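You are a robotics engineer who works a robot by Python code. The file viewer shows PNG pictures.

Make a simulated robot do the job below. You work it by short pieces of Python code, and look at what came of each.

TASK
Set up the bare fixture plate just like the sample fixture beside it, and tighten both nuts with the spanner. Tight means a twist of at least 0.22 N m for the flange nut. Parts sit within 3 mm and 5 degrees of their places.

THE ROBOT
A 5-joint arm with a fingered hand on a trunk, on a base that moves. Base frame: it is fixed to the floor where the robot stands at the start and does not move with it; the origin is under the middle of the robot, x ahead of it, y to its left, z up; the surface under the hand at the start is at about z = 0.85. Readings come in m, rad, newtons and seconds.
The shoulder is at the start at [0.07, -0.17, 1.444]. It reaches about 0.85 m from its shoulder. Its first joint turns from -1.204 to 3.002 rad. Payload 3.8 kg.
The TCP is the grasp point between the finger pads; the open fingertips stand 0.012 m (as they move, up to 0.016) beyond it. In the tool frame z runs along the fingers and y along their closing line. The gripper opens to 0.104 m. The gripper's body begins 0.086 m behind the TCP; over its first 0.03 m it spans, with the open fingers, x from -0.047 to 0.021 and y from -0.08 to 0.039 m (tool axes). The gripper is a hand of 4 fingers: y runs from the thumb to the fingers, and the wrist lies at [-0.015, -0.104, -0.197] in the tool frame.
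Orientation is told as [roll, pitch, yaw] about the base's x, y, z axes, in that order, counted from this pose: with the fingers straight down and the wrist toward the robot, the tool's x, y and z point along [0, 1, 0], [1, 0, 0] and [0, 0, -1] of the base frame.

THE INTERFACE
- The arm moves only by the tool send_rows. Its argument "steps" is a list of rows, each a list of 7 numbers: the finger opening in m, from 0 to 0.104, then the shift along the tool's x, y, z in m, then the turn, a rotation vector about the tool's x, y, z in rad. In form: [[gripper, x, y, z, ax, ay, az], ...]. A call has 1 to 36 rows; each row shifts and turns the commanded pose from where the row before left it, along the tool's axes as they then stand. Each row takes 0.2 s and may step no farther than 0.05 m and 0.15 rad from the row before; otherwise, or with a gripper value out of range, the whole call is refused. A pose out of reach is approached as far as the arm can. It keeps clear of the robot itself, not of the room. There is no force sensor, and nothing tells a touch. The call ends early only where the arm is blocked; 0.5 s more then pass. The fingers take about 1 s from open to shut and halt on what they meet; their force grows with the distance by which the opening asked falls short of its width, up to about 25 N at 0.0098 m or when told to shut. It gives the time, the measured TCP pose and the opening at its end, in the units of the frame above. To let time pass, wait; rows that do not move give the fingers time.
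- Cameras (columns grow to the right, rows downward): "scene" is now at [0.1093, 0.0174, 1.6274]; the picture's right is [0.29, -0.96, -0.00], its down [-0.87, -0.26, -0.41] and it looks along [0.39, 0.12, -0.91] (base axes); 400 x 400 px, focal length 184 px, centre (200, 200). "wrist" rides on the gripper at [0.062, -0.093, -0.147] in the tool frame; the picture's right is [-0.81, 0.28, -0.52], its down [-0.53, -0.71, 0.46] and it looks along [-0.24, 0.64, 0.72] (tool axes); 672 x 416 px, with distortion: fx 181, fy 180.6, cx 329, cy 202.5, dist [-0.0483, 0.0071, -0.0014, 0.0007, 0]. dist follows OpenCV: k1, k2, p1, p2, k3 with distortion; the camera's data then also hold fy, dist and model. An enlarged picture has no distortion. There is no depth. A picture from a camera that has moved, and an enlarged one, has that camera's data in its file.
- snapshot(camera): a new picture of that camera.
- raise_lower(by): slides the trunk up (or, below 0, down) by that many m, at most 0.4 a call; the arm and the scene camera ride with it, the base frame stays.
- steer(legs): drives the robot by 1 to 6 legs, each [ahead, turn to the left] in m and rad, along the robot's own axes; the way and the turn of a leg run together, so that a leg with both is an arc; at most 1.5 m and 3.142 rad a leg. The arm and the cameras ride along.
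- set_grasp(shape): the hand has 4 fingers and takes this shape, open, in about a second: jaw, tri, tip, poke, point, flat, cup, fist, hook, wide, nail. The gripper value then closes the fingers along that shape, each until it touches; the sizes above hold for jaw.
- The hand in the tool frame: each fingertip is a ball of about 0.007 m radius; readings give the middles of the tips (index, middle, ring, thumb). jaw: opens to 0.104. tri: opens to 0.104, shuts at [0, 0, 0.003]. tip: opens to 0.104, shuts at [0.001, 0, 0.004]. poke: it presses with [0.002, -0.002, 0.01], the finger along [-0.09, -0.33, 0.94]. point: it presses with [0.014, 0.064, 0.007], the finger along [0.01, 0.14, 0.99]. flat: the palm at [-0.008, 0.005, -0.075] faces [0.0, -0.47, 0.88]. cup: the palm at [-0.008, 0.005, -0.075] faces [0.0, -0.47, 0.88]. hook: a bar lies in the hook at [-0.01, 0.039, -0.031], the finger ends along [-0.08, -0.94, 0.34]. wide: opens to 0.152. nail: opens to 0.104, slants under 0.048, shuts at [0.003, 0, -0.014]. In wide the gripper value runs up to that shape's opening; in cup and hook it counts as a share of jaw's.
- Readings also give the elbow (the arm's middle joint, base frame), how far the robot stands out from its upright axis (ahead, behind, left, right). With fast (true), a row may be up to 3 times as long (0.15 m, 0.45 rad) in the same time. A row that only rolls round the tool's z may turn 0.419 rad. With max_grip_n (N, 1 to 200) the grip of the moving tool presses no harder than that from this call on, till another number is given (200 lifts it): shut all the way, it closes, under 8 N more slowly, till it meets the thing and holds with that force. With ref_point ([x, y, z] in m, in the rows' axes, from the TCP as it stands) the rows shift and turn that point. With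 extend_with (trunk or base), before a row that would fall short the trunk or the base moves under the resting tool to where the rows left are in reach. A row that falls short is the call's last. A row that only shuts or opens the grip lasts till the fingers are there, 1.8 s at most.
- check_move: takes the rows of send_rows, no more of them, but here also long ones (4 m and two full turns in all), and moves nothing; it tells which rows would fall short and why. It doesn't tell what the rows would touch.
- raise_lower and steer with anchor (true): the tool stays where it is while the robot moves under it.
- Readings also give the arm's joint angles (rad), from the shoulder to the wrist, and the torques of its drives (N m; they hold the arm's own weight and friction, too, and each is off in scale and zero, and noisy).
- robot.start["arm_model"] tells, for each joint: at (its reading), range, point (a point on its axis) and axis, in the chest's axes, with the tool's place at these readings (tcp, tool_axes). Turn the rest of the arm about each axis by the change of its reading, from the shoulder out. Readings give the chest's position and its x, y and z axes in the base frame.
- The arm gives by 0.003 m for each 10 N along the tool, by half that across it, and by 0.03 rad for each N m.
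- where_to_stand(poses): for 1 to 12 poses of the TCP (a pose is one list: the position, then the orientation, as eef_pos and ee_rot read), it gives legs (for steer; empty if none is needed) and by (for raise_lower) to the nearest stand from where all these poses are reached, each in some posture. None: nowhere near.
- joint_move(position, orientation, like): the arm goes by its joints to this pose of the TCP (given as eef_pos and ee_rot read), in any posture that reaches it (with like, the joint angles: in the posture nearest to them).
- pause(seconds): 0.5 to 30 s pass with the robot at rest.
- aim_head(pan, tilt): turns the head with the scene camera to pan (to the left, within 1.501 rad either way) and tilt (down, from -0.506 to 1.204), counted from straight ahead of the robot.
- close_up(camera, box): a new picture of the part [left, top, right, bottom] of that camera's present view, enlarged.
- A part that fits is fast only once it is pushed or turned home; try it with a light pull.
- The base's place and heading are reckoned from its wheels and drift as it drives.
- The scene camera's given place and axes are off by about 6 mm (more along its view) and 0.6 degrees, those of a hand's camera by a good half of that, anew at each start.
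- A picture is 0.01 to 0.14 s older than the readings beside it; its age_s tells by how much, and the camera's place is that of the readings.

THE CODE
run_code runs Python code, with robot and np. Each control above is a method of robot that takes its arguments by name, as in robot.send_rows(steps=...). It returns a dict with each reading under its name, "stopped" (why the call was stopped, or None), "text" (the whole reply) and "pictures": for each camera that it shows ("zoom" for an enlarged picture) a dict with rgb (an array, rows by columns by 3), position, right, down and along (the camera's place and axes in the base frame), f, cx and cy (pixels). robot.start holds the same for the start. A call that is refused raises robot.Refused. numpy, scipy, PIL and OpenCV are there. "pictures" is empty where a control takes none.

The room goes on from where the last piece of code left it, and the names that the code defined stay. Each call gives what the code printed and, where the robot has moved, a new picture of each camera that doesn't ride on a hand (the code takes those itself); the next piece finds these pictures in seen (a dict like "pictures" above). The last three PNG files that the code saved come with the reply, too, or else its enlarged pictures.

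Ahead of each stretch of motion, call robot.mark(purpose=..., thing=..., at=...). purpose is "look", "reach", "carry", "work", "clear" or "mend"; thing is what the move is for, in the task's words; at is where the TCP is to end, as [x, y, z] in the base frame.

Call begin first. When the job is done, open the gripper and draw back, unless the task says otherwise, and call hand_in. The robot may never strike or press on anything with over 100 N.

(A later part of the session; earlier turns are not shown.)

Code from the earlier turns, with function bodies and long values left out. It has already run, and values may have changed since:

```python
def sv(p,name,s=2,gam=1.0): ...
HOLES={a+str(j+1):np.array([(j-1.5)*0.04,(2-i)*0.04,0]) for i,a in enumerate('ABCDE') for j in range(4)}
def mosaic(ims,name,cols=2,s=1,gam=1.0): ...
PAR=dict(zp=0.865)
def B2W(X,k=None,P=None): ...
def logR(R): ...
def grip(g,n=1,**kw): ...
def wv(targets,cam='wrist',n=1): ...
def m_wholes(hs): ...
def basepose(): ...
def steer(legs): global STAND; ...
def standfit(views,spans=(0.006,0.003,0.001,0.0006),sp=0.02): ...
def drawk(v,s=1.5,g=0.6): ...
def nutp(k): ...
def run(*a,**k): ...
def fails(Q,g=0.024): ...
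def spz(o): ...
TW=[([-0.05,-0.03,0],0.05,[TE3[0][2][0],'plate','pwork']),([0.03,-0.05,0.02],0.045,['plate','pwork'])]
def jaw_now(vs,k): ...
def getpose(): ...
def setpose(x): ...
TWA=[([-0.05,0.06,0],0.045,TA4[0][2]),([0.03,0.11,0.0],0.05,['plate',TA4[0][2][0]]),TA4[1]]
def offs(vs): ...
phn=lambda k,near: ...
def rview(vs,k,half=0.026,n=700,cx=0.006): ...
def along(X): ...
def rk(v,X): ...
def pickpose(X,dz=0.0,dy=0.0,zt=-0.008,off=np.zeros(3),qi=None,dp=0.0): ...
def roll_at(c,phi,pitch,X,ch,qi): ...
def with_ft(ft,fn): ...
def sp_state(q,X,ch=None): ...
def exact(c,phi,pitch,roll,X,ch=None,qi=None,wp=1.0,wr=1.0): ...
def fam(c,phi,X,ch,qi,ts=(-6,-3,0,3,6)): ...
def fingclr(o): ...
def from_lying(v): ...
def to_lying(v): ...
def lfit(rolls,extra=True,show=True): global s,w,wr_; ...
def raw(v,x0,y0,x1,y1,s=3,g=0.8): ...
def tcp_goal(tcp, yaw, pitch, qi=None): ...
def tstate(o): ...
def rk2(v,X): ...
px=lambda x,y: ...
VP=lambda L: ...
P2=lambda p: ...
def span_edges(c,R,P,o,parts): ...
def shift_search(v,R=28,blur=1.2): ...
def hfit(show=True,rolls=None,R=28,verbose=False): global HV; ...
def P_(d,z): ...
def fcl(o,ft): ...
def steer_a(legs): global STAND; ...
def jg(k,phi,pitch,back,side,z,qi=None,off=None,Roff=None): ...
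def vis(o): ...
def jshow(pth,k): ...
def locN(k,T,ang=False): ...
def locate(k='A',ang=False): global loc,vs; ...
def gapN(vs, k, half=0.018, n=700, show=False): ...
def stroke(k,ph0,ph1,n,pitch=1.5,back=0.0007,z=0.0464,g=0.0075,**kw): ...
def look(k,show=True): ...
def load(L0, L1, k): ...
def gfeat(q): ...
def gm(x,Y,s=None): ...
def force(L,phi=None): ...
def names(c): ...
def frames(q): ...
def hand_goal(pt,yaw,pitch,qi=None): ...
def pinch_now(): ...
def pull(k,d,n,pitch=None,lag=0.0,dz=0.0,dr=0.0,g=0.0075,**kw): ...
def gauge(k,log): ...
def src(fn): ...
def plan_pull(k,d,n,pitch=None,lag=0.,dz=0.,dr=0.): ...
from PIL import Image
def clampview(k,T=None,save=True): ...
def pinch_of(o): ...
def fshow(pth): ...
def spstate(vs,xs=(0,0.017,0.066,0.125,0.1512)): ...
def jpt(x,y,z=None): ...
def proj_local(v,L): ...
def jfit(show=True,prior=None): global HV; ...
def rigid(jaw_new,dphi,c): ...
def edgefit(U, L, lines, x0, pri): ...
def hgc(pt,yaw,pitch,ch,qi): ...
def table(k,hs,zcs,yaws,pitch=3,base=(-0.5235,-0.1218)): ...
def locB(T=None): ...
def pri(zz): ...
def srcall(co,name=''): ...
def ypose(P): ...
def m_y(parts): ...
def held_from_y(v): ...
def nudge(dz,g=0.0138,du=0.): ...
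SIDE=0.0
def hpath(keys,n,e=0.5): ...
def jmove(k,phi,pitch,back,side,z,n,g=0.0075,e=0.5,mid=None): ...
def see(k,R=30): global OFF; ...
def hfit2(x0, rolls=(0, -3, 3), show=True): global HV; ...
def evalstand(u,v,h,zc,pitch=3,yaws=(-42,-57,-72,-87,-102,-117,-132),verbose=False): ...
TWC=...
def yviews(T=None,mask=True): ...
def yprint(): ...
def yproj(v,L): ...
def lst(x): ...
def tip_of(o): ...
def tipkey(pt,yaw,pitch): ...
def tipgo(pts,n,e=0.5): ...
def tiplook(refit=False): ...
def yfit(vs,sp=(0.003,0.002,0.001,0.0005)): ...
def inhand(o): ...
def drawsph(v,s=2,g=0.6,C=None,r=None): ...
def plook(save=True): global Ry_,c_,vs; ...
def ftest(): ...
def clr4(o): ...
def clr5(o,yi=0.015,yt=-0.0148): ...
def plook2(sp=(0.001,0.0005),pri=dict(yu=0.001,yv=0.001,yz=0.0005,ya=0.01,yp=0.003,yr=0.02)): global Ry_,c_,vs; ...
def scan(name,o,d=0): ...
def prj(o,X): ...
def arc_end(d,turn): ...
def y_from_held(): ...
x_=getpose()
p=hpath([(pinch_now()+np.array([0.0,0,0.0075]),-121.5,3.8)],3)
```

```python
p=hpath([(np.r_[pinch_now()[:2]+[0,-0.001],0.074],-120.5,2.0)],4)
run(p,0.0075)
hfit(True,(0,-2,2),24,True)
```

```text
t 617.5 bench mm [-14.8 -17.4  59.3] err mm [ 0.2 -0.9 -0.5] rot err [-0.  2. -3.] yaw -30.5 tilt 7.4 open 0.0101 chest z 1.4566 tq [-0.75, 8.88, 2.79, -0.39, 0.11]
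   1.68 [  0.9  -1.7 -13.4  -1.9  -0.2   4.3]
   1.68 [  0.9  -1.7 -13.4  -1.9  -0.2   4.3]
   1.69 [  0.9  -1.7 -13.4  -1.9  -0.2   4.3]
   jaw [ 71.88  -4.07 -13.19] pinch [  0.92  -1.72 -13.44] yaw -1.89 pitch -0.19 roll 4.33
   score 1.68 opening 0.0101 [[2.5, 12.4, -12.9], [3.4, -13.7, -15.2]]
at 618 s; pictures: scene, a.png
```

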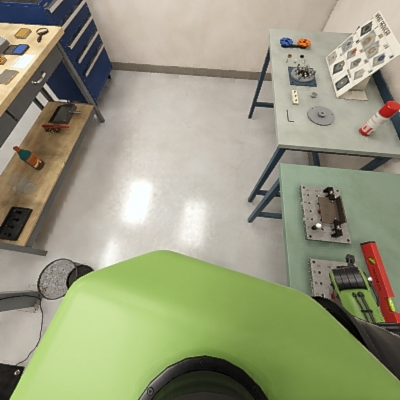

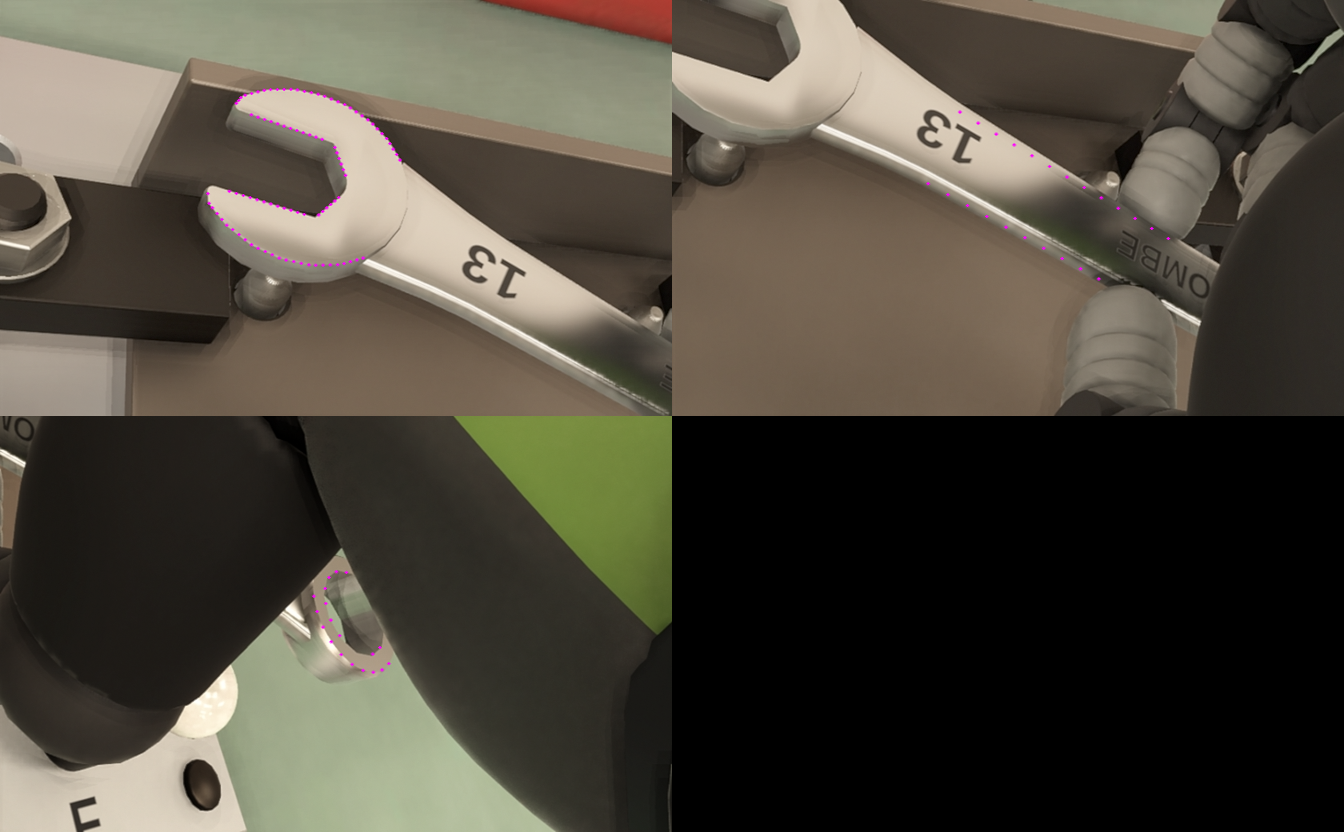

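```python
r=steer([[-0.165,0.0]])
hfit(True,(0,-2,2),36,True)
w=robot.snapshot(camera='wrist')['pictures']['wrist']
sv(w,'w.png',2,0.8)
```

```text
cmd vs model [ 0.1 -1.9  0.4] q diff [ 0.007  0.    -0.004 -0.002 -0.005] fit 0.5
base (array([-0.5551, -0.2827,  0.5894]), np.float64(79.3789337747182))
t 619.4 bench mm [ -43.8 -180.8   60. ] err mm [-0.1 -0.7  0.3] rot err [ 0. -0. -1.] yaw -30.9 tilt 7.5 open 0.0104 chest z 1.4569 tq [-0.87, 8.48, 2.97, -0.38, 0.12]
   1.66 [  1.2  -1.6 -13.4   0.    0.5   4.8]
   1.66 [  1.2  -1.6 -13.4   0.    0.5   4.8]
   1.66 [  1.2  -1.5 -13.4   0.    0.5   4.8]
   jaw [ 72.22  -1.5  -14.05] pinch [  1.23  -1.55 -13.4 ] yaw 0.04 pitch 0.53 roll 4.84
   score 1.66 opening 0.0104 [[2.5, 12.4, -12.9], [2.7, -13.2, -15.4]]
at 619 s; pictures: scene, a.png, w.png
```

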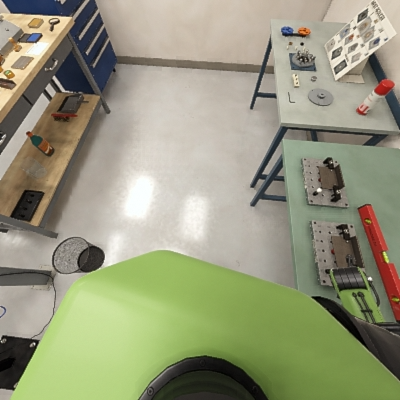

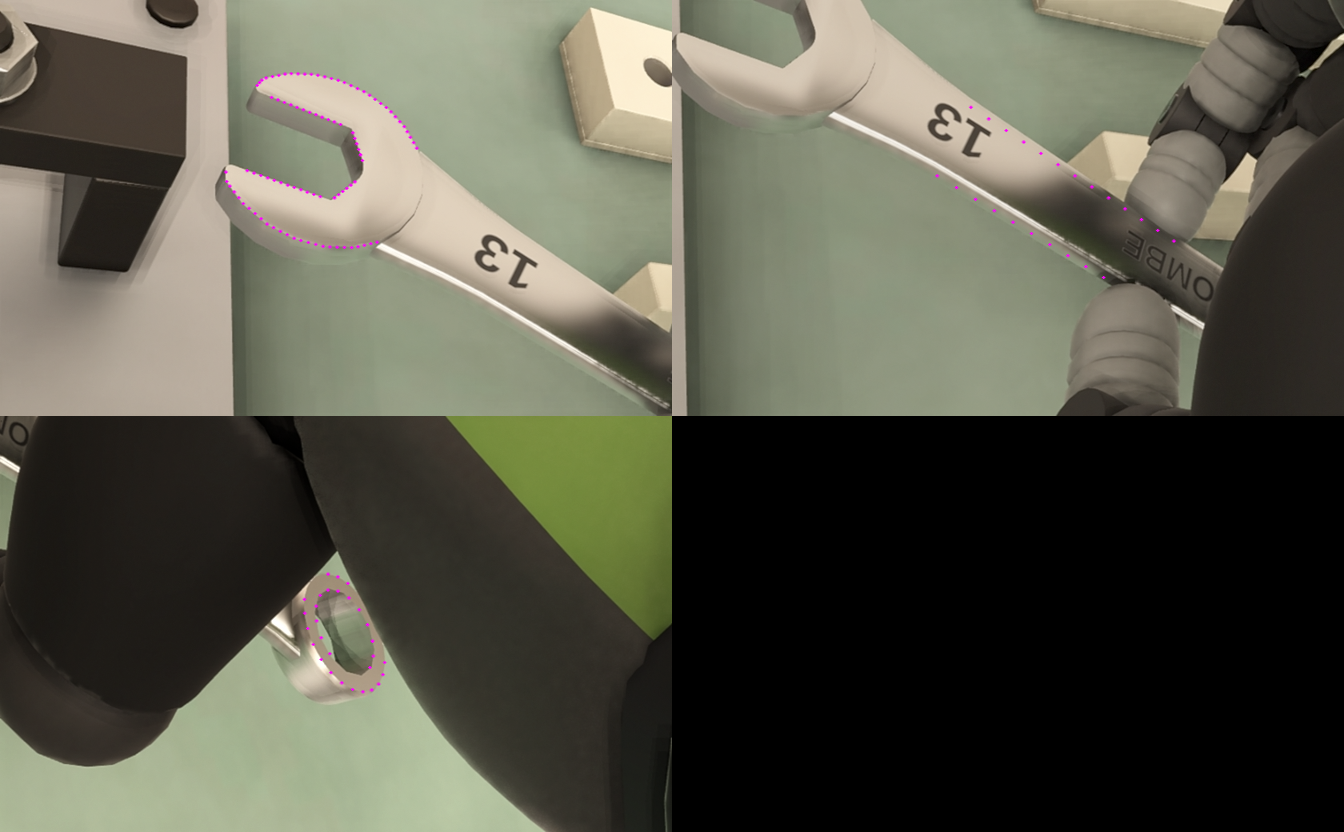

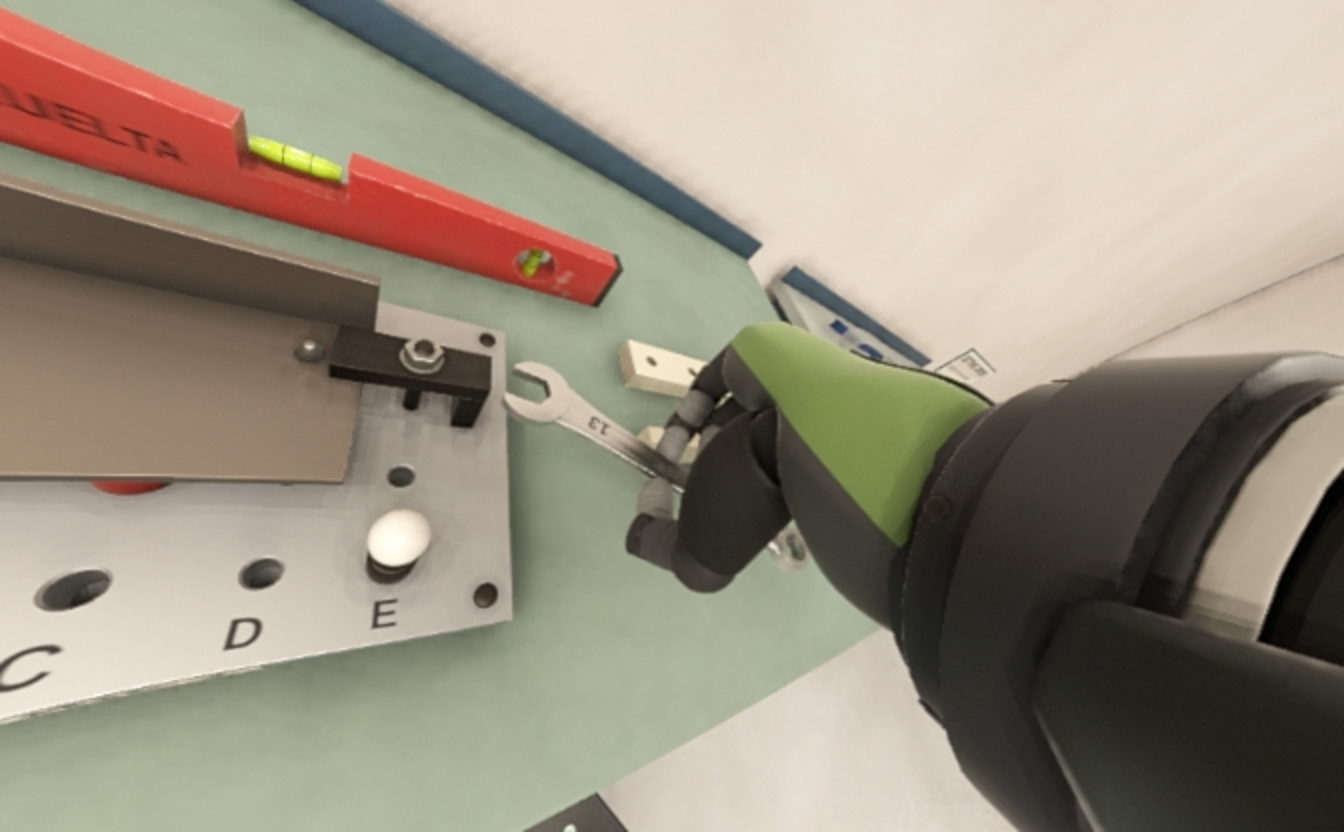

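```python
s_=wv([([0,0.34,0.015],0.13,['sholes'])],'scene');standfit(s_)
print(basepose(),pinch_now())
Image.fromarray(drawk(s_[0],2)).save('s.png')
for f in (locate,locB,jaw_now,jg,jmove,phn,nutp): src(f)
```

```text
stand change [ 0.3  2.9 -0.3] med [0.69] {'s543': [-0.0, -0.0, -0.1, 0.0, 0.4, -0.2]}
(array([-0.5563, -0.2855,  0.5894]), np.float64(79.39375390017652)) [-0.0447 -0.1787  0.0739]
locate : locN k, k 'A' compare_o:bool(==) pop_jump_:to L1 TWA jump_forw:to L2 TW ang call3 unpack_se =>vs; =>loc; vs return_va
locB : wv T pop_jump_:to L1 TWB jump_forw:to L2 T 2 ('n',) call2 =>vs, vs; 0 binary_su pose =>pz; range 6 call1 get_iter j swap build_map swap get_iter for_iter:to L4 =>j; 'n%s_%d' pz, j build_tup (%) 0.003 map_add jump_back:to L3 end_for pop_top =>loc; =>j; fit vs, loc (0.003, 0.002, 0.001, 0.0005, 0.0003) loc get_iter j swap build_map swap get_iter for_iter:to L6 =>j, j; 0 map_add jump_back:to L5 end_for pop_top swap =>j; 2.5 ('prior', 'thr') call5 pop_top vs return_va swap pop_top swap =>j; reraise swap pop_top swap =>j; reraise
jaw_now : heldpose vs 0 binary_su PAR call2 unpack_se =>c, R; nutp k call1 =>n_; np arctan2|self R (1, 0) binary_su R (0, 0) binary_su call2 PAR 'jA' binary_su (+) =>a; rz a call1 T c, n_ (-) (@) =>d; np degrees|self PAR 'k' k format_si 'a' build_str binary_su a (-) np pi 2 (/) (-) call1 30 (+) 60 (%) 30 (-) =>na; print 'jaw from nut: back %.2f side %.2f z %.2f | phi %.2f nut %.2f nut-jaw %.2f pitch %.1f roll %.1f | vision-reading' d 0 binary_su 1000.0 (*) d 1 binary_su 1000.0 (*) c 2 binary_su 1000.0 (*) np degrees|self a PAR 'jA' binary_su (-) call1 np degrees|self PAR 'k' k format_si 'a' build_str binary_su call1 na np degrees|self R (2, 0) binary_su call1 np degrees|self R (2, 1) binary_su call1 build_tup (%) vs 0 binary_su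 toolb|self call0 0 binary_su W2B ST 'eef_pos' binary_su call1 (-) 1000.0 (*) round|self 1 call1 call2 pop_top c, R build_tup return_va
jg : off pop_jump_:to L1 OFF 0 binary_su jump_forw:to L2 off =>off, Roff; pop_jump_:to L3 OFF 1 binary_su jump_forw:to L4 Roff =>Roff; nutp k call1 =>n_; np radians|self phi call1 PAR 'jA' binary_su (+) =>a; np array|self n_ 0 binary_su n_ 1 binary_su z build_lis call1 rz a call1 np array|self back, side 0 build_lis call1 (@) (+) off (-) =>c; Roff T Rsp phi, pitch call2 (@) =>R; exact c np degrees|self np arctan2|self R (1, 0) binary_su R (0, 0) binary_su call2 call1 np degrees|self np arcsin|self R (2, 0) binary_su call1 call1 0 0 None qi 1 0.001 call9 unpack_se =>o, ang; o return_va
jmove : jg k, phi pitch, back side, z call6 =>og; pinch_of og call1 =>png; tstate og call1 1 binary_su =>ag; png, ag 0 binary_su ag 1 binary_su build_tup build_lis =>keys; mid pop_jump_:to L1 jg k build_lis mid list_exte call6 call0 =>om; tstate om call1 1 binary_su =>am; pinch_of om call1 am 0 binary_su am 1 binary_su build_tup build_lis keys (+) =>keys; hpath keys, n e call3 =>p; fails p get_iter o swap build_lis swap get_iter for_iter:to L3 =>o; o 2 binary_su list_appe jump_back:to L2 end_for pop_top swap =>o; g call2 =>f_; f_ 0 binary_su to_bool pop_jump_:to L4 print 'FAIL' f_ call2 pop_top return_co:None jshow p -1 None binary_sl k call2 pop_top p return_va swap pop_top swap =>o; reraise
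<lambda> : near build_tup <code object <lambda> at 0x7fa47ce8a830, file "code333", line 20> make_func set_funct:closure np degrees|self PAR 'k' k (+) 'a' (+) binary_su PAR 'jA' binary_su (-) call1 90 (-) call1 return_va
nutp : np array|self PAR 'k' k format_si 'u' build_str binary_su PAR 'k' k format_si 'v' build_str binary_su PAR 'k' k format_si 'z' build_str binary_su build_lis call1 return_va
at 619 s; pictures: s.png
```

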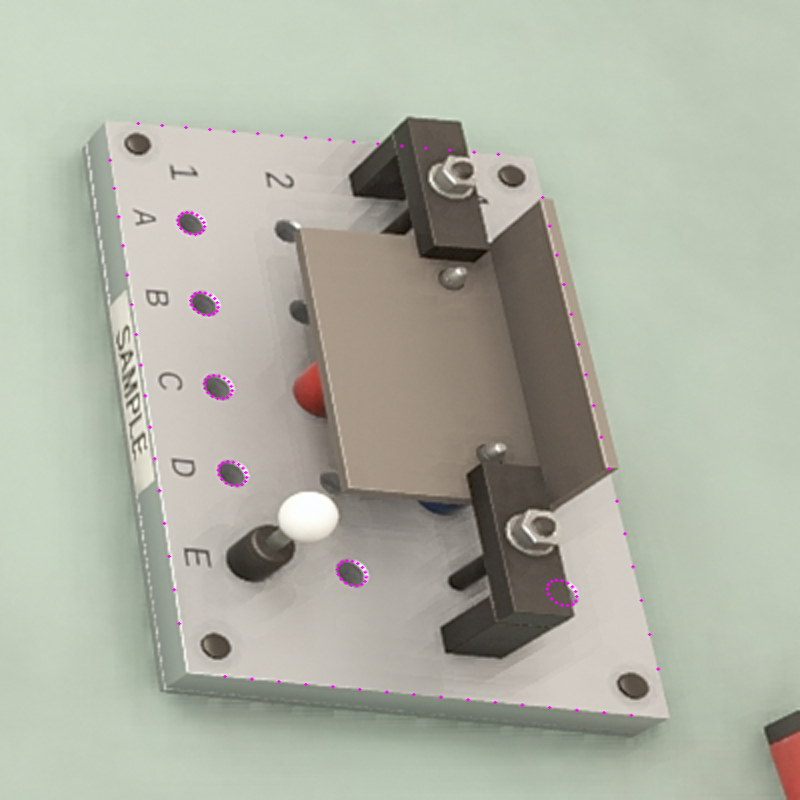

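```python
for f in (plan_pull,pull,gauge,see,spstate,jshow,spz): src(f)
print(SIDE,{k:PAR[k] for k in PAR if k.startswith('k') and len(k)<5})
```

```text
plan_pull : pinch_now call0 =>pn; tstate CMD 'p' binary_su CMD 'R' binary_su build_lis call1 1 binary_su =>a0; nutp k call1 OFF 0 binary_su (-) =>c, pn; c (-) =>r; 0 r 2 =>; pitch pop_jump_:to L1 a0 1 binary_su jump_forw:to L2 pitch =>pitch; np linspace|self 0 1 n 1 (+) call3 1 None binary_sl =>t; 0.5 t (*) 0.5 3 t (*) t (*) 2 t 3 (**) (*) (-) (*) (+) =>t; build_lis =>pth; CMD 'q' binary_su =>q; t get_iter for_iter:to L4 =>x; c rz np radians|self d, x (*) call1 call1 r (@) 1 dr, x (*) np linalg norm|self r call1 (/) (+) (*) (+) =>pt, pn; 2 binary_su dz, x (*) (+) pt 2 =>; hand_goal pt, a0 0 binary_su d, lag (+) x (*) (+) a0 1 binary_su pitch, a0 1 binary_su (-) x (*) (+) q call4 =>o; o 2 binary_su =>q, pth; append|self o call1 pop_top jump_back:to L3 end_for pop_top pth return_va
pull : pinch_now call0 =>pn; tstate CMD 'p' binary_su CMD 'R' binary_su build_lis call1 1 binary_su =>a0; nutp k call1 OFF 0 binary_su (-) =>c, pn; c (-) =>r; 0 r 2 =>; pitch pop_jump_:to L1 a0 1 binary_su jump_forw:to L2 pitch =>pitch; np linspace|self 0 1 n 1 (+) call3 1 None binary_sl =>t; 0.5 t (*) 0.5 3 t (*) t (*) 2 t 3 (**) (*) (-) (*) (+) =>t; build_lis =>pth; CMD 'q' binary_su =>q; t get_iter for_iter:to L4 =>x; c rz np radians|self d x (*) call1 call1 r (@) 1 dr x (*) np linalg norm|self r call1 (/) (+) (*) (+) =>pt; pn 2 binary_su dz x (*) (+) pt 2 =>; hand_goal pt a0 0 binary_su d, lag (+) x (*) (+) a0 1 binary_su pitch, a0 1 binary_su (-) x (*) (+) q call4 =>o; o 2 binary_su =>q, pth; append|self o call1 pop_top jump_back:to L3 end_for pop_top fails pth get_iter o swap build_lis swap get_iter for_iter:to L6 =>o; o 2 binary_su list_appe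 jump_back:to L5 end_for pop_top swap =>o; g call2 =>f_; f_ 0 binary_su to_bool pop_jump_:to L7 print 'FAIL' f_ call2 pop_top return_co:None run pth, g build_tup build_map kw dict_merg call1 pop_top pth return_va swap pop_top swap =>o; reraise
gauge : look k call1 =>vs; heldpose vs 0 binary_su PAR call2 unpack_se =>c, R; np degrees|self np arctan2|self R (1, 0) binary_su R (0, 0) binary_su call2 call1 =>phi; force ST phi call2 =>F; href call0 hR call0 href call0 0 binary_su 0.003 (-) 0 0 build_lis (@) (+) 1 binary_su =>yp; np linalg norm|self href call0 0 2 build_lis binary_su PINCH 0 2 build_lis binary_su (-) call1 =>r_; print 'force %.2f +- %.2f N -> %.3f N m; handle shift %.2f mm; lever %.1f' F 0 binary_su F 1 binary_su F 0 binary_su r_ (*) yp 1000.0 (*) r_ 1000.0 (*) build_tup (%) F 2 binary_su round|self 2 call1 call2 pop_top log append|self phi dict ST call1 getpose call0 copy|self call0 np degrees|self PAR 'k' k (+) 'a' (+) binary_su call1 build_tup call1 pop_top vs return_va
see : hfit False False build_lis (0, -3, 3) list_exte R ('show', 'verbose', 'rolls', 'R') call4 pop_top locate k call1 =>vs; jaw_now vs, k call2 pop_top rview vs, k 0.02 700 0.004 call5 pop_top offs vs call1 =>OFF; vs return_va
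spstate : heldpose vs 0 binary_su PAR call2 unpack_se =>c, R; print 'phi %.1f pitch %.1f roll %.1f' np degrees|self np arctan2|self R (1, 0) binary_su R (0, 0) binary_su call2 call1 np degrees|self np arcsin|self R (2, 0) binary_su call1 call1 np degrees|self np arcsin|self R (2, 1) binary_su call1 call1 build_tup (%) xs get_iter x swap build_lis swap get_iter for_iter:to L2 =>x, c; R None None build_sli 0 build_tup binary_su x (*) (+) 1000.0 (*) round|self 1 call1 tolist|self call0 list_appe jump_back:to L1 end_for pop_top swap =>x; call2 pop_top c, R build_tup return_va swap pop_top swap =>x; reraise
jshow : pth get_iter extended_ for_iter:to L2 =>o; vis o call1 unpack_se =>c, R; np arctan2|self R (1, 0) binary_su R (0, 0) binary_su call2 PAR 'jA' binary_su (+) =>a; rz a call1 T c nutp k call1 (-) (@) =>d, R; rz PAR 'jA' binary_su call1 None None build_sli 1 build_tup binary_su (@) =>b; c, R build_lis (0.151, 0, -0.0067) list_exte (@) (+) =>rg; finger_sph call0 unpack_se =>C, r; W2B o 0 binary_su C, o 1 binary_su T (@) (+) call1 OFF 0 binary_su (+) =>P; print 'back %.1f side %.1f z %.1f phi %.1f pitch %.1f roll %.1f jawtilt %.1f | ring bottom %.1f, %.0f from ball | finger flange %.1f other %.1f' d 0 binary_su 1000.0 (*) d 1 binary_su 1000.0 (*) c 2 binary_su 1000.0 (*) np degrees|self a PAR 'jA' binary_su (-) call1 np degrees|self np arcsin|self R (2, 0) binary_su call1 call1 np degrees|self np arcsin|self R (2, 1) binary_su call1 call1 np degrees|self np arcsin|self b 2 binary_su call1 call1 rg 2 binary_su 1000.0 (*) np hypot|self rg 0 binary_su 0.06 (+) rg 1 binary_su 0.08 (+) call2 1000.0 (*) clr P OBF 2 binary_su build_lis call2 r (-) min|self call0 1000.0 (*) np minimum|self clr P OBF None 2 binary_sl OBF 3 None binary_sl (+) call2 np linalg norm|self P build_lis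 (-0.06, -0.08, 0.039) list_exte (-) 1 ('axis',) call2 0.01 (-) call2 r (-) min|self call0 1000.0 (*) build_tup (%) o 2 binary_su round|self 2 call1 call2 pop_top extended_ jump_back:to L1 end_for pop_top return_co:None
spz : W2B o 0 binary_su o 1 binary_su href call0 (@) (+) call1 =>c; rz PAR 'sa' STAND format_si build_str binary_su unary_neg call1 o 1 binary_su (@) hR call0 (@) =>R, c; R build_tup return_va
0.0 {'kA': 0.006543475496289582, 'kH': 0.007851166501286488, 'kF': 0.008289073765762529, 'kT': 0.0014845019801336561, 'kR': 0.004360320766329041, 'k1u': -0.11341565855888738, 'k1v': 0.1742493207401539, 'k1z': -0.02, 'k1a': 0.0941004653684274, 'k2u': 0.0869878221391102, 'k2v': 0.17296951856337572, 'k2z': -0.02, 'k2a': 0.2589521191563292, 'kAu': 0.01977535477953438, 'kAv': 0.07988843280842715, 'kAz': 0.04010043873162816, 'kAa': -1.2044095033063555, 'kSu': 0.020296948981733898, 'kSv': 0.2599359287009377, 'kSz': 0.04, 'kSa': -0.5349094977234895, 'kEu': 0.02006468172864148, 'kEv': -0.07999428171788209, 'kEz': 0.04006777234940786, 'kEa': 0.05284025752727433}
at 619 s; pictures: none, as the robot has not moved
```

```python
vs=locate('E',True)
mosaic([drawk(v,1) for v in vs],'m.png',2,1)
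OFF=offs(vs);print(OFF[0]*1e3,np.degrees(logR(OFF[1])))
jaw_now(vs,'E')
print(np.degrees(PAR['kEa']),phn('E',-42),nutp('E'))
c0,h0=basepose()
e=evalstand(c0[0],c0[1],h0,1.4569,0,verbose=True)
```

```text
views [(63, 0.73), (70, 1.46), (56, 1.23)]
kEa=52.05(19.24)
[-1.0585 -0.8451 -0.4631] [ 0.083   0.0659 -0.2283]
jaw from nut: back 46.75 side -19.16 z 70.27 | phi -121.12 nut 2.98 nut-jaw 19.26 pitch 1.5 roll 2.2 | vision-reading [-1.2  0.  -0.8]
2.982053463177836 -41.860059190590206 [ 0.0201 -0.08    0.0401]
[[-0.26  0.61  1.58 -1.72  2.15  4.92]
 [-0.39  0.69  1.64 -1.53  2.04  4.22]
 [-0.51  0.78  1.66 -1.3   1.94  3.87]
 [-0.61  0.87  1.63 -1.03  1.85  3.41]
 [-0.67  0.94  1.56 -0.76  1.73  2.85]
 [-0.69  0.99  1.45 -0.47  1.57  3.15]
 [-0.65  0.99  1.3  -0.17  1.36  5.87]
 [-0.72  1.06  1.37 -0.21  1.46  4.57]]
at 619 s; pictures: m.png
```

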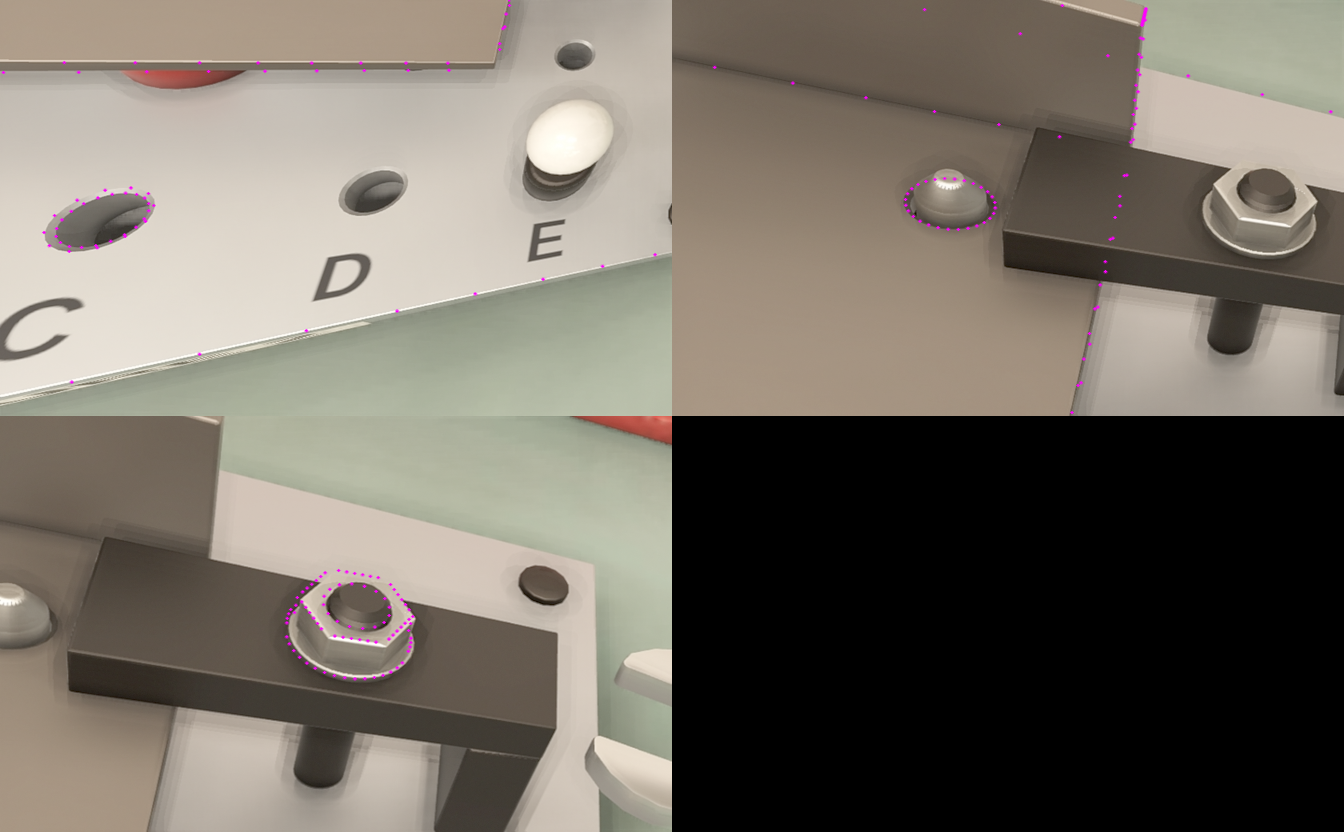

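```python
PAR['kEa']=np.radians(3.0)
OFF=(np.array([-0.001,0,-0.0003]),np.eye(3))
ph=phn('E',-42)
og=jg('E',ph,0,0.0013,0,0.061)
pg=pinch_of(og); ag=tstate(og)[1]; print(pg,ag)
pn=pinch_now()
p=hpath([(np.array([0.016,-0.156,0.072]),-81,1.2),(pg,ag[0],ag[1])],15)
jshow(p,'E')
print(fails([o[2] for o in p],0.0075))
```

```text
[ 0.0748 -0.1257  0.0625] [-41.8427   0.5312   4.841 ]
back 41.0 side -21.4 z 70.5 phi -117.6 pitch 1.5 roll 2.1 jawtilt 1.6 | ring bottom 67.8, 170 from ball | finger flange 133.6 other 67.8 [-0.53  0.73  1.84 -1.67  2.12]
back 34.9 side -23.2 z 70.6 phi -113.4 pitch 1.4 roll 1.7 jawtilt 1.3 | ring bottom 67.6, 170 from ball | finger flange 127.3 other 67.6 [-0.56  0.75  1.84 -1.6   2.09]
back 28.0 side -24.5 z 70.6 phi -108.5 pitch 1.3 roll 1.3 jawtilt 0.9 | ring bottom 67.3, 170 from ball | finger flange 119.9 other 67.7 [-0.59  0.79  1.84 -1.52  2.06]
back 20.8 side -24.9 z 70.5 phi -102.9 pitch 1.1 roll 0.9 jawtilt 0.5 | ring bottom 66.9, 170 from ball | finger flange 111.9 other 63.4 [-0.63  0.83  1.83 -1.43  2.03]
back 13.7 side -24.4 z 70.4 phi -96.8 pitch 1.0 roll 0.4 jawtilt 0.2 | ring bottom 66.3, 172 from ball | finger flange 103.6 other 57.6 [-0.66  0.87  1.82 -1.33  1.99]
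back 7.4 side -22.8 z 70.2 phi -90.4 pitch 0.9 roll -0.0 jawtilt -0.3 | ring bottom 65.7, 174 from ball | finger flange 95.4 other 52.6 [-0.7   0.92  1.8  -1.21  1.96]
back 2.1 side -20.3 z 69.9 phi -83.9 pitch 0.7 roll -0.6 jawtilt -0.8 | ring bottom 65.1, 177 from ball | finger flange 87.6 other 47.6 [-0.74  0.96  1.77 -1.08  1.93]
back -1.8 side -17.2 z 69.4 phi -77.3 pitch 0.6 roll -1.3 jawtilt -1.4 | ring bottom 64.3, 182 from ball | finger flange 80.1 other 42.6 [-0.77  1.01  1.73 -0.95  1.89]
back -4.3 side -13.8 z 68.6 phi -70.9 pitch 0.5 roll -1.9 jawtilt -2.0 | ring bottom 63.2, 187 from ball | finger flange 73.5 other 38.7 [-0.79  1.05  1.68 -0.82  1.85]
back -5.4 side -10.3 z 67.5 phi -64.6 pitch 0.4 roll -2.4 jawtilt -2.4 | ring bottom 61.7, 193 from ball | finger flange 68.0 other 36.9 [-0.8   1.08  1.63 -0.69  1.79]
back -5.3 side -7.1 z 66.1 phi -58.8 pitch 0.3 roll -2.6 jawtilt -2.6 | ring bottom 60.1, 198 from ball | finger flange 63.8 other 36.7 [-0.79  1.09  1.57 -0.57  1.72]
back -4.2 side -4.5 z 64.7 phi -53.5 pitch 0.2 roll -2.3 jawtilt -2.3 | ring bottom 58.4, 204 from ball | finger flange 61.0 other 35.4 [-0.78  1.09  1.51 -0.46  1.65]
back -2.5 side -2.4 z 63.3 phi -48.8 pitch 0.1 roll -1.7 jawtilt -1.7 | ring bottom 56.8, 210 from ball | finger flange 59.4 other 35.6 [-0.75  1.08  1.46 -0.36  1.57]
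back -0.5 side -0.9 z 62.0 phi -44.9 pitch 0.0 roll -0.9 jawtilt -0.9 | ring bottom 55.4, 215 from ball | finger flange 58.7 other 36.9 [-0.73  1.07  1.4  -0.27  1.5 ]
back 1.3 side 0.0 z 61.0 phi -41.8 pitch 0.0 roll 0.0 jawtilt 0.0 | ring bottom 54.3, 219 from ball | finger flange 58.6 other 38.5 [-0.71  1.06  1.36 -0.2   1.44]
([], '')
at 619 s; pictures: scene
```

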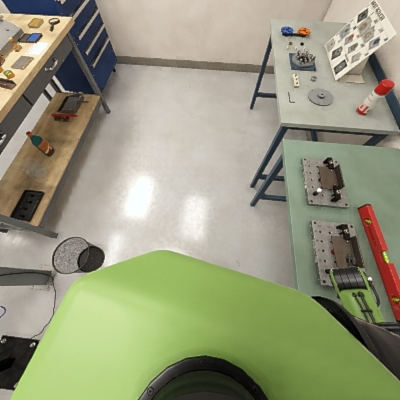

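```python
robot.mark(purpose='carry',thing='spanner onto the second flange nut',at=B2W(np.array([0.074,-0.127,0.032])).tolist())
run(p,0.0075)
hfit(True,(0,-3,3),36,True)
vs=locate('E',True)
jaw_now(vs,'E')
mosaic([drawk(v,1) for v in vs],'m.png',2,1)
src(locN); src(m_wholes)
```

```text
t 623.0 bench mm [  76.6 -125.6   48.5] err mm [-1.3  1.3  0.4] rot err [-3.  2. -2.] yaw 48.0 tilt 4.7 open 0.0103 chest z 1.4582 tq [-0.34, 10.69, 0.18, 0.21, 0.03]
   1.47 [  1.3  -1.5 -13.2  -0.   -0.1   4.8]
   1.47 [  1.3  -1.5 -13.2  -0.   -0.1   4.8]
   1.47 [  1.3  -1.5 -13.2  -0.   -0.1   4.8]
   jaw [ 72.3   -1.53 -13.17] pinch [  1.3   -1.49 -13.23] yaw -0.03 pitch -0.06 roll 4.83
   score 1.47 opening 0.0103 [[2.5, 12.4, -12.9], [2.7, -13.2, -15.4]]
views [(61, 0.59), (56, 0.89), (18, 0.95)]
kEa=52.38(50.00)
jaw from nut: back 0.79 side 1.97 z 60.03 | phi -42.11 nut 3.00 nut-jaw 0.27 pitch 0.4 roll -0.1 | vision-reading [ 0.5  0.3 -1. ]
locN : nutp k call1 =>n_; wv T, n_ build_lis (0, 0, 0.003) list_exte (+) 0.016 'nut' k (+) build_lis build_tup build_lis (+) 2 ('n',) call2 =>vs; vs get_iter for_iter:to L2 =>v; <code object <lambda> at 0x7fa47d1c1130, file "code394", line 5> make_func v =>keep; jump_back:to L1 end_for pop_top vs 0 binary_su pose =>pz; range 6 call1 get_iter j swap build_map swap get_iter for_iter:to L4 =>j; 'n' pz format_si '_' j format_si build_str 0.003 map_add jump_back:to L3 end_for pop_top =>loc; =>j; fit vs None -1 binary_sl loc (0.002, 0.001, 0.0005) loc get_iter j swap build_map swap get_iter for_iter:to L6 =>j, j; 0 map_add jump_back:to L5 end_for pop_top swap =>j; 2.5 False ('prior', 'thr', 'verbose') call6 pop_top fit vs build_map loc dict_upda ang to_bool pop_jump_:to L7 'k' k (+) 'a' (+) 0.05 build_map jump_forw:to L8 build_map dict_upda (0.0005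, 0.0003, 0.0002) loc get_iter j swap build_map swap get_iter for_iter:to L10 =>j, j; 0 map_add jump_back:to L9 end_for pop_top swap =>j; 2.5 ('prior', 'thr') call5 pop_top vs, loc build_tup return_va swap pop_top swap =>j; reraise swap pop_top swap =>j; reraise swap pop_top swap =>j; reraise
m_wholes : hs build_tup <code object <lambda> at 0x7fa47cc286b0, file "code34", line 9> make_func set_funct:closure return_va
at 623 s; pictures: scene, a.png, m.png
```

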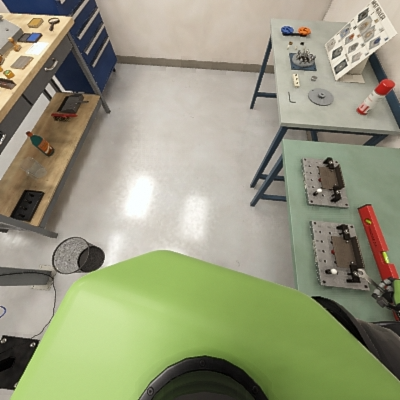

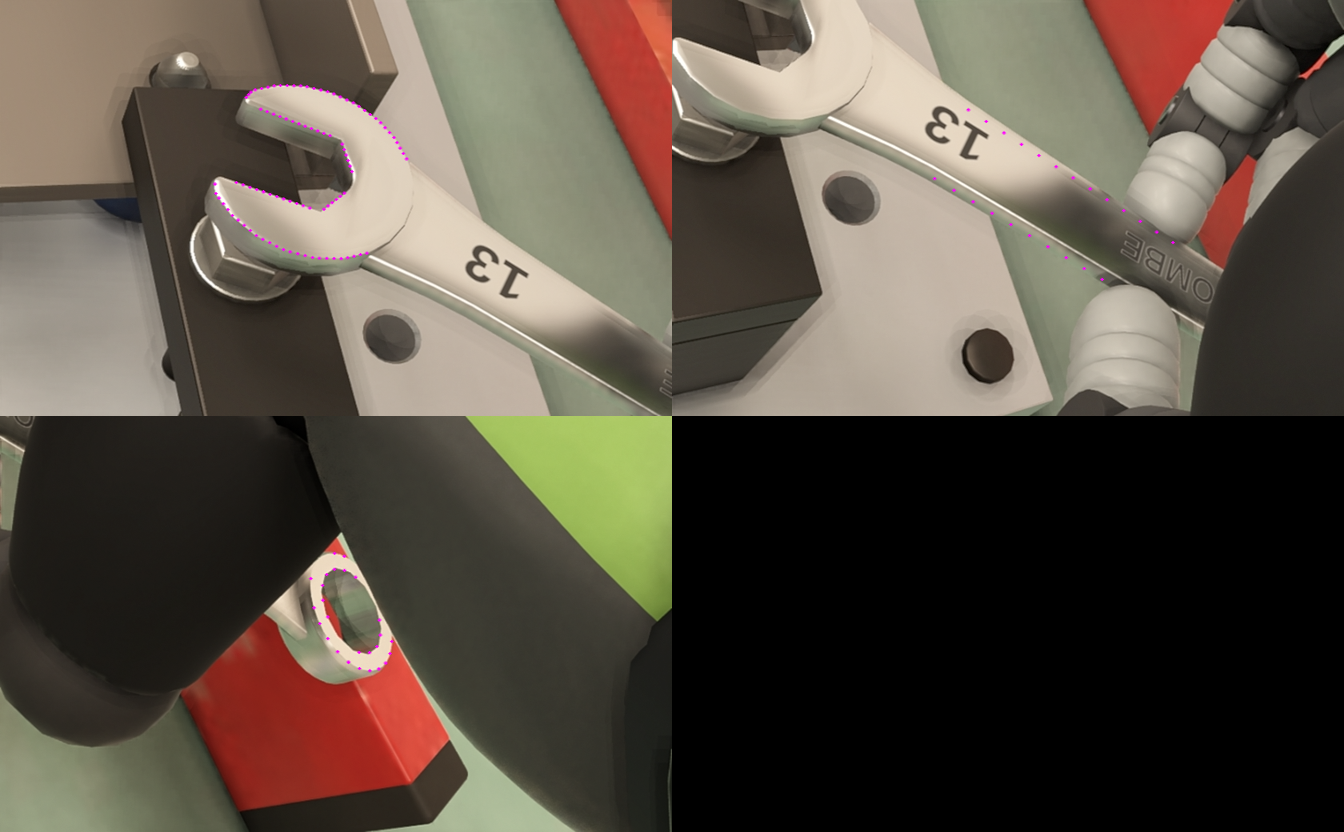

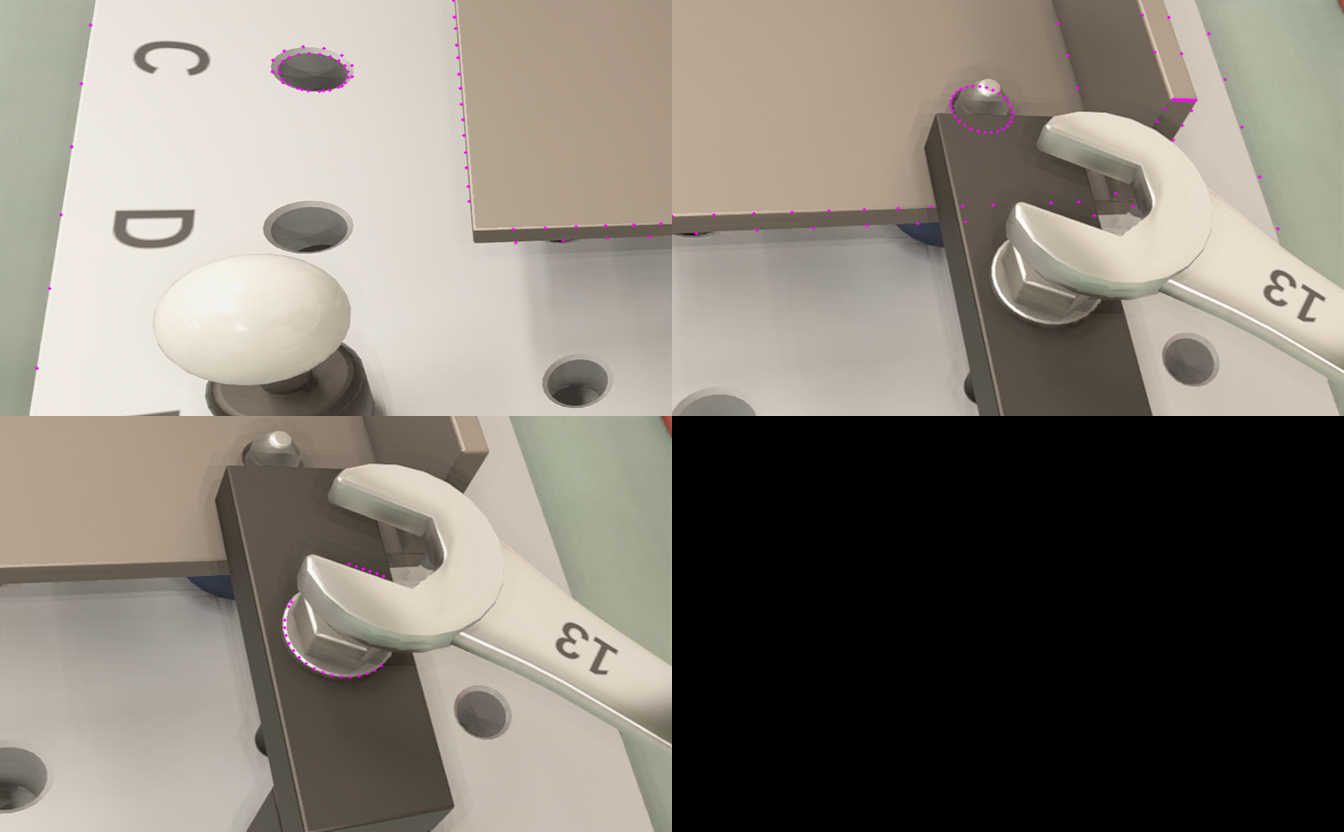

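```python
print(TW[0][2][0].__closure__[0].cell_contents, TWC[0][2][0].__closure__[0].cell_contents)
print(TWA)
src(TW[0][2][0]); src(look); src(rview)
```

```text
['A1', 'A2', 'B1', 'C1'] ['A1', 'A2', 'B1']
[([-0.05, 0.06, 0], 0.045, [<function m_wholes.<locals>.<lambda> at 0x7fa47cf37100>, 'plate', 'pwork']), ([0.03, 0.11, 0.0], 0.05, ['plate', <function m_wholes.<locals>.<lambda> at 0x7fa47cf37100>]), ([0.05, 0.24, 0.0], 0.05, ['splate', <function m_swh.<locals>.<lambda> at 0x7fa47cd31bc0>])]
<lambda> : hs get_iter h swap build_lis swap get_iter for_iter:to L2 =>h; e_circ HOLES h binary_su 0 0 P 'zhi' binary_su build_lis (+) P 'rhi' binary_su 20 call3 list_appe jump_back:to L1 end_for pop_top swap =>h; hs get_iter h swap build_lis swap get_iter for_iter:to L4 =>h; e_circ HOLES h binary_su P 'rho' binary_su 12 'near' ('mode',) call4 list_appe jump_back:to L3 end_for pop_top swap =>h; (+) return_va swap pop_top swap =>h; reraise swap pop_top swap =>h; reraise
look : hfit False 16 ('R',) call2 pop_top locate k True ('ang',) call2 =>vs; jaw_now vs, k call2 pop_top show to_bool pop_jump_:to L1 rview vs, k 0.018 0.002 ('half', 'cx') call4 pop_top vs return_va
rview : vs -1 binary_su =>v; nutp k call1 =>n_; heldpose v PAR call2 unpack_se =>c, R; np arctan2|self R (1, 0) binary_su R (0, 0) binary_su call2 PAR 'jA' binary_su (+) =>a; rz a call1 =>Rj; np array|self n_ 0 binary_su n_ 1 binary_su 0.048 build_lis call1 Rj, cx 0 0 build_lis (@) (+) =>c0; rect v, c0 Rj, half n call5 =>im1; R None None build_sli 2 build_tup binary_su =>nz, c; nz PAR 'jT' binary_su (*) (+) =>top; Rj None None build_sli 0 build_tup binary_su np array|self 0 0 Rj None None build_sli 0 build_tup binary_su nz (@) nz 2 binary_su (/) build_lis call1 (-) =>ex, Rj; None None build_sli 1 build_tup binary_su np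 array|self 0 0 Rj None None build_sli 1 build_tup binary_su nz (@) nz 2 binary_su (/) build_lis call1 (-) =>ey; c0 copy|self call0 =>c1; top 2 binary_su c0, top (-) None 2 binary_sl nz None 2 binary_sl (@) nz 2 binary_su (/) (-) c1 2 =>; rect v c1 np c_ ex ey nz build_tup binary_su half, n call5 =>im2; im1 im2 build_tup get_iter for_iter:to L4 =>im; (-0.0065, 0.0065) get_iter for_iter:to L3 =>y; int half y (-) 2 half (*) (/) n 1 (-) (*) 0.5 (+) call1 =>r; (0, 255, 255) im r None None 3 build_sli build_tup =>; jump_back:to L2 end_for pop_top int half, cx (-) 2 half (*) (/) n 1 (-) (*) 0.5 (+) call1 =>x; (0, 255, 255) im None None 3 build_sli x build_tup =>; jump_back:to L1 end_for pop_top mosaic im1 im2 build_lis 'r.png' 2 call3 pop_top return_co:None
at 623 s; pictures: none, as the robot has not moved
```

```python
print({k:HOLES[k] for k in ('D1','E2','E4','C1')})
TW=[([-0.055,-0.02,0],0.04,[m_wholes(['C1','D1']),'plate','pwork']),([-0.01,-0.085,0],0.04,[m_wholes(['E2']),'plate','pwork']),([0.06,-0.09,0],0.04,[m_wholes(['E4']),'plate']),([0.03,-0.04,0.03],0.035,['pwork'])]
vs=locate('E',False)
jaw_now(vs,'E')
mosaic([drawk(v,1) for v in vs],'m.png',2,1)
rview(vs,'E',0.02,700,0.004)
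```

```text
{'D1': array([-0.06, -0.04,  0.  ]), 'E2': array([-0.02, -0.08,  0.  ]), 'E4': array([ 0.06, -0.08,  0.  ]), 'C1': array([-0.06,  0.  ,  0.  ])}
views [(85, 0.8), (38, 0.73), (28, 2.36), (59, 0.9), (20, 0.63)]

jaw from nut: back 0.89 side 2.14 z 59.75 | phi -41.90 nut 3.00 nut-jaw 0.05 pitch 0.3 roll 0.2 | vision-reading [ 0.8  0.7 -1.4]
at 623 s; pictures: m.png, r.png
```

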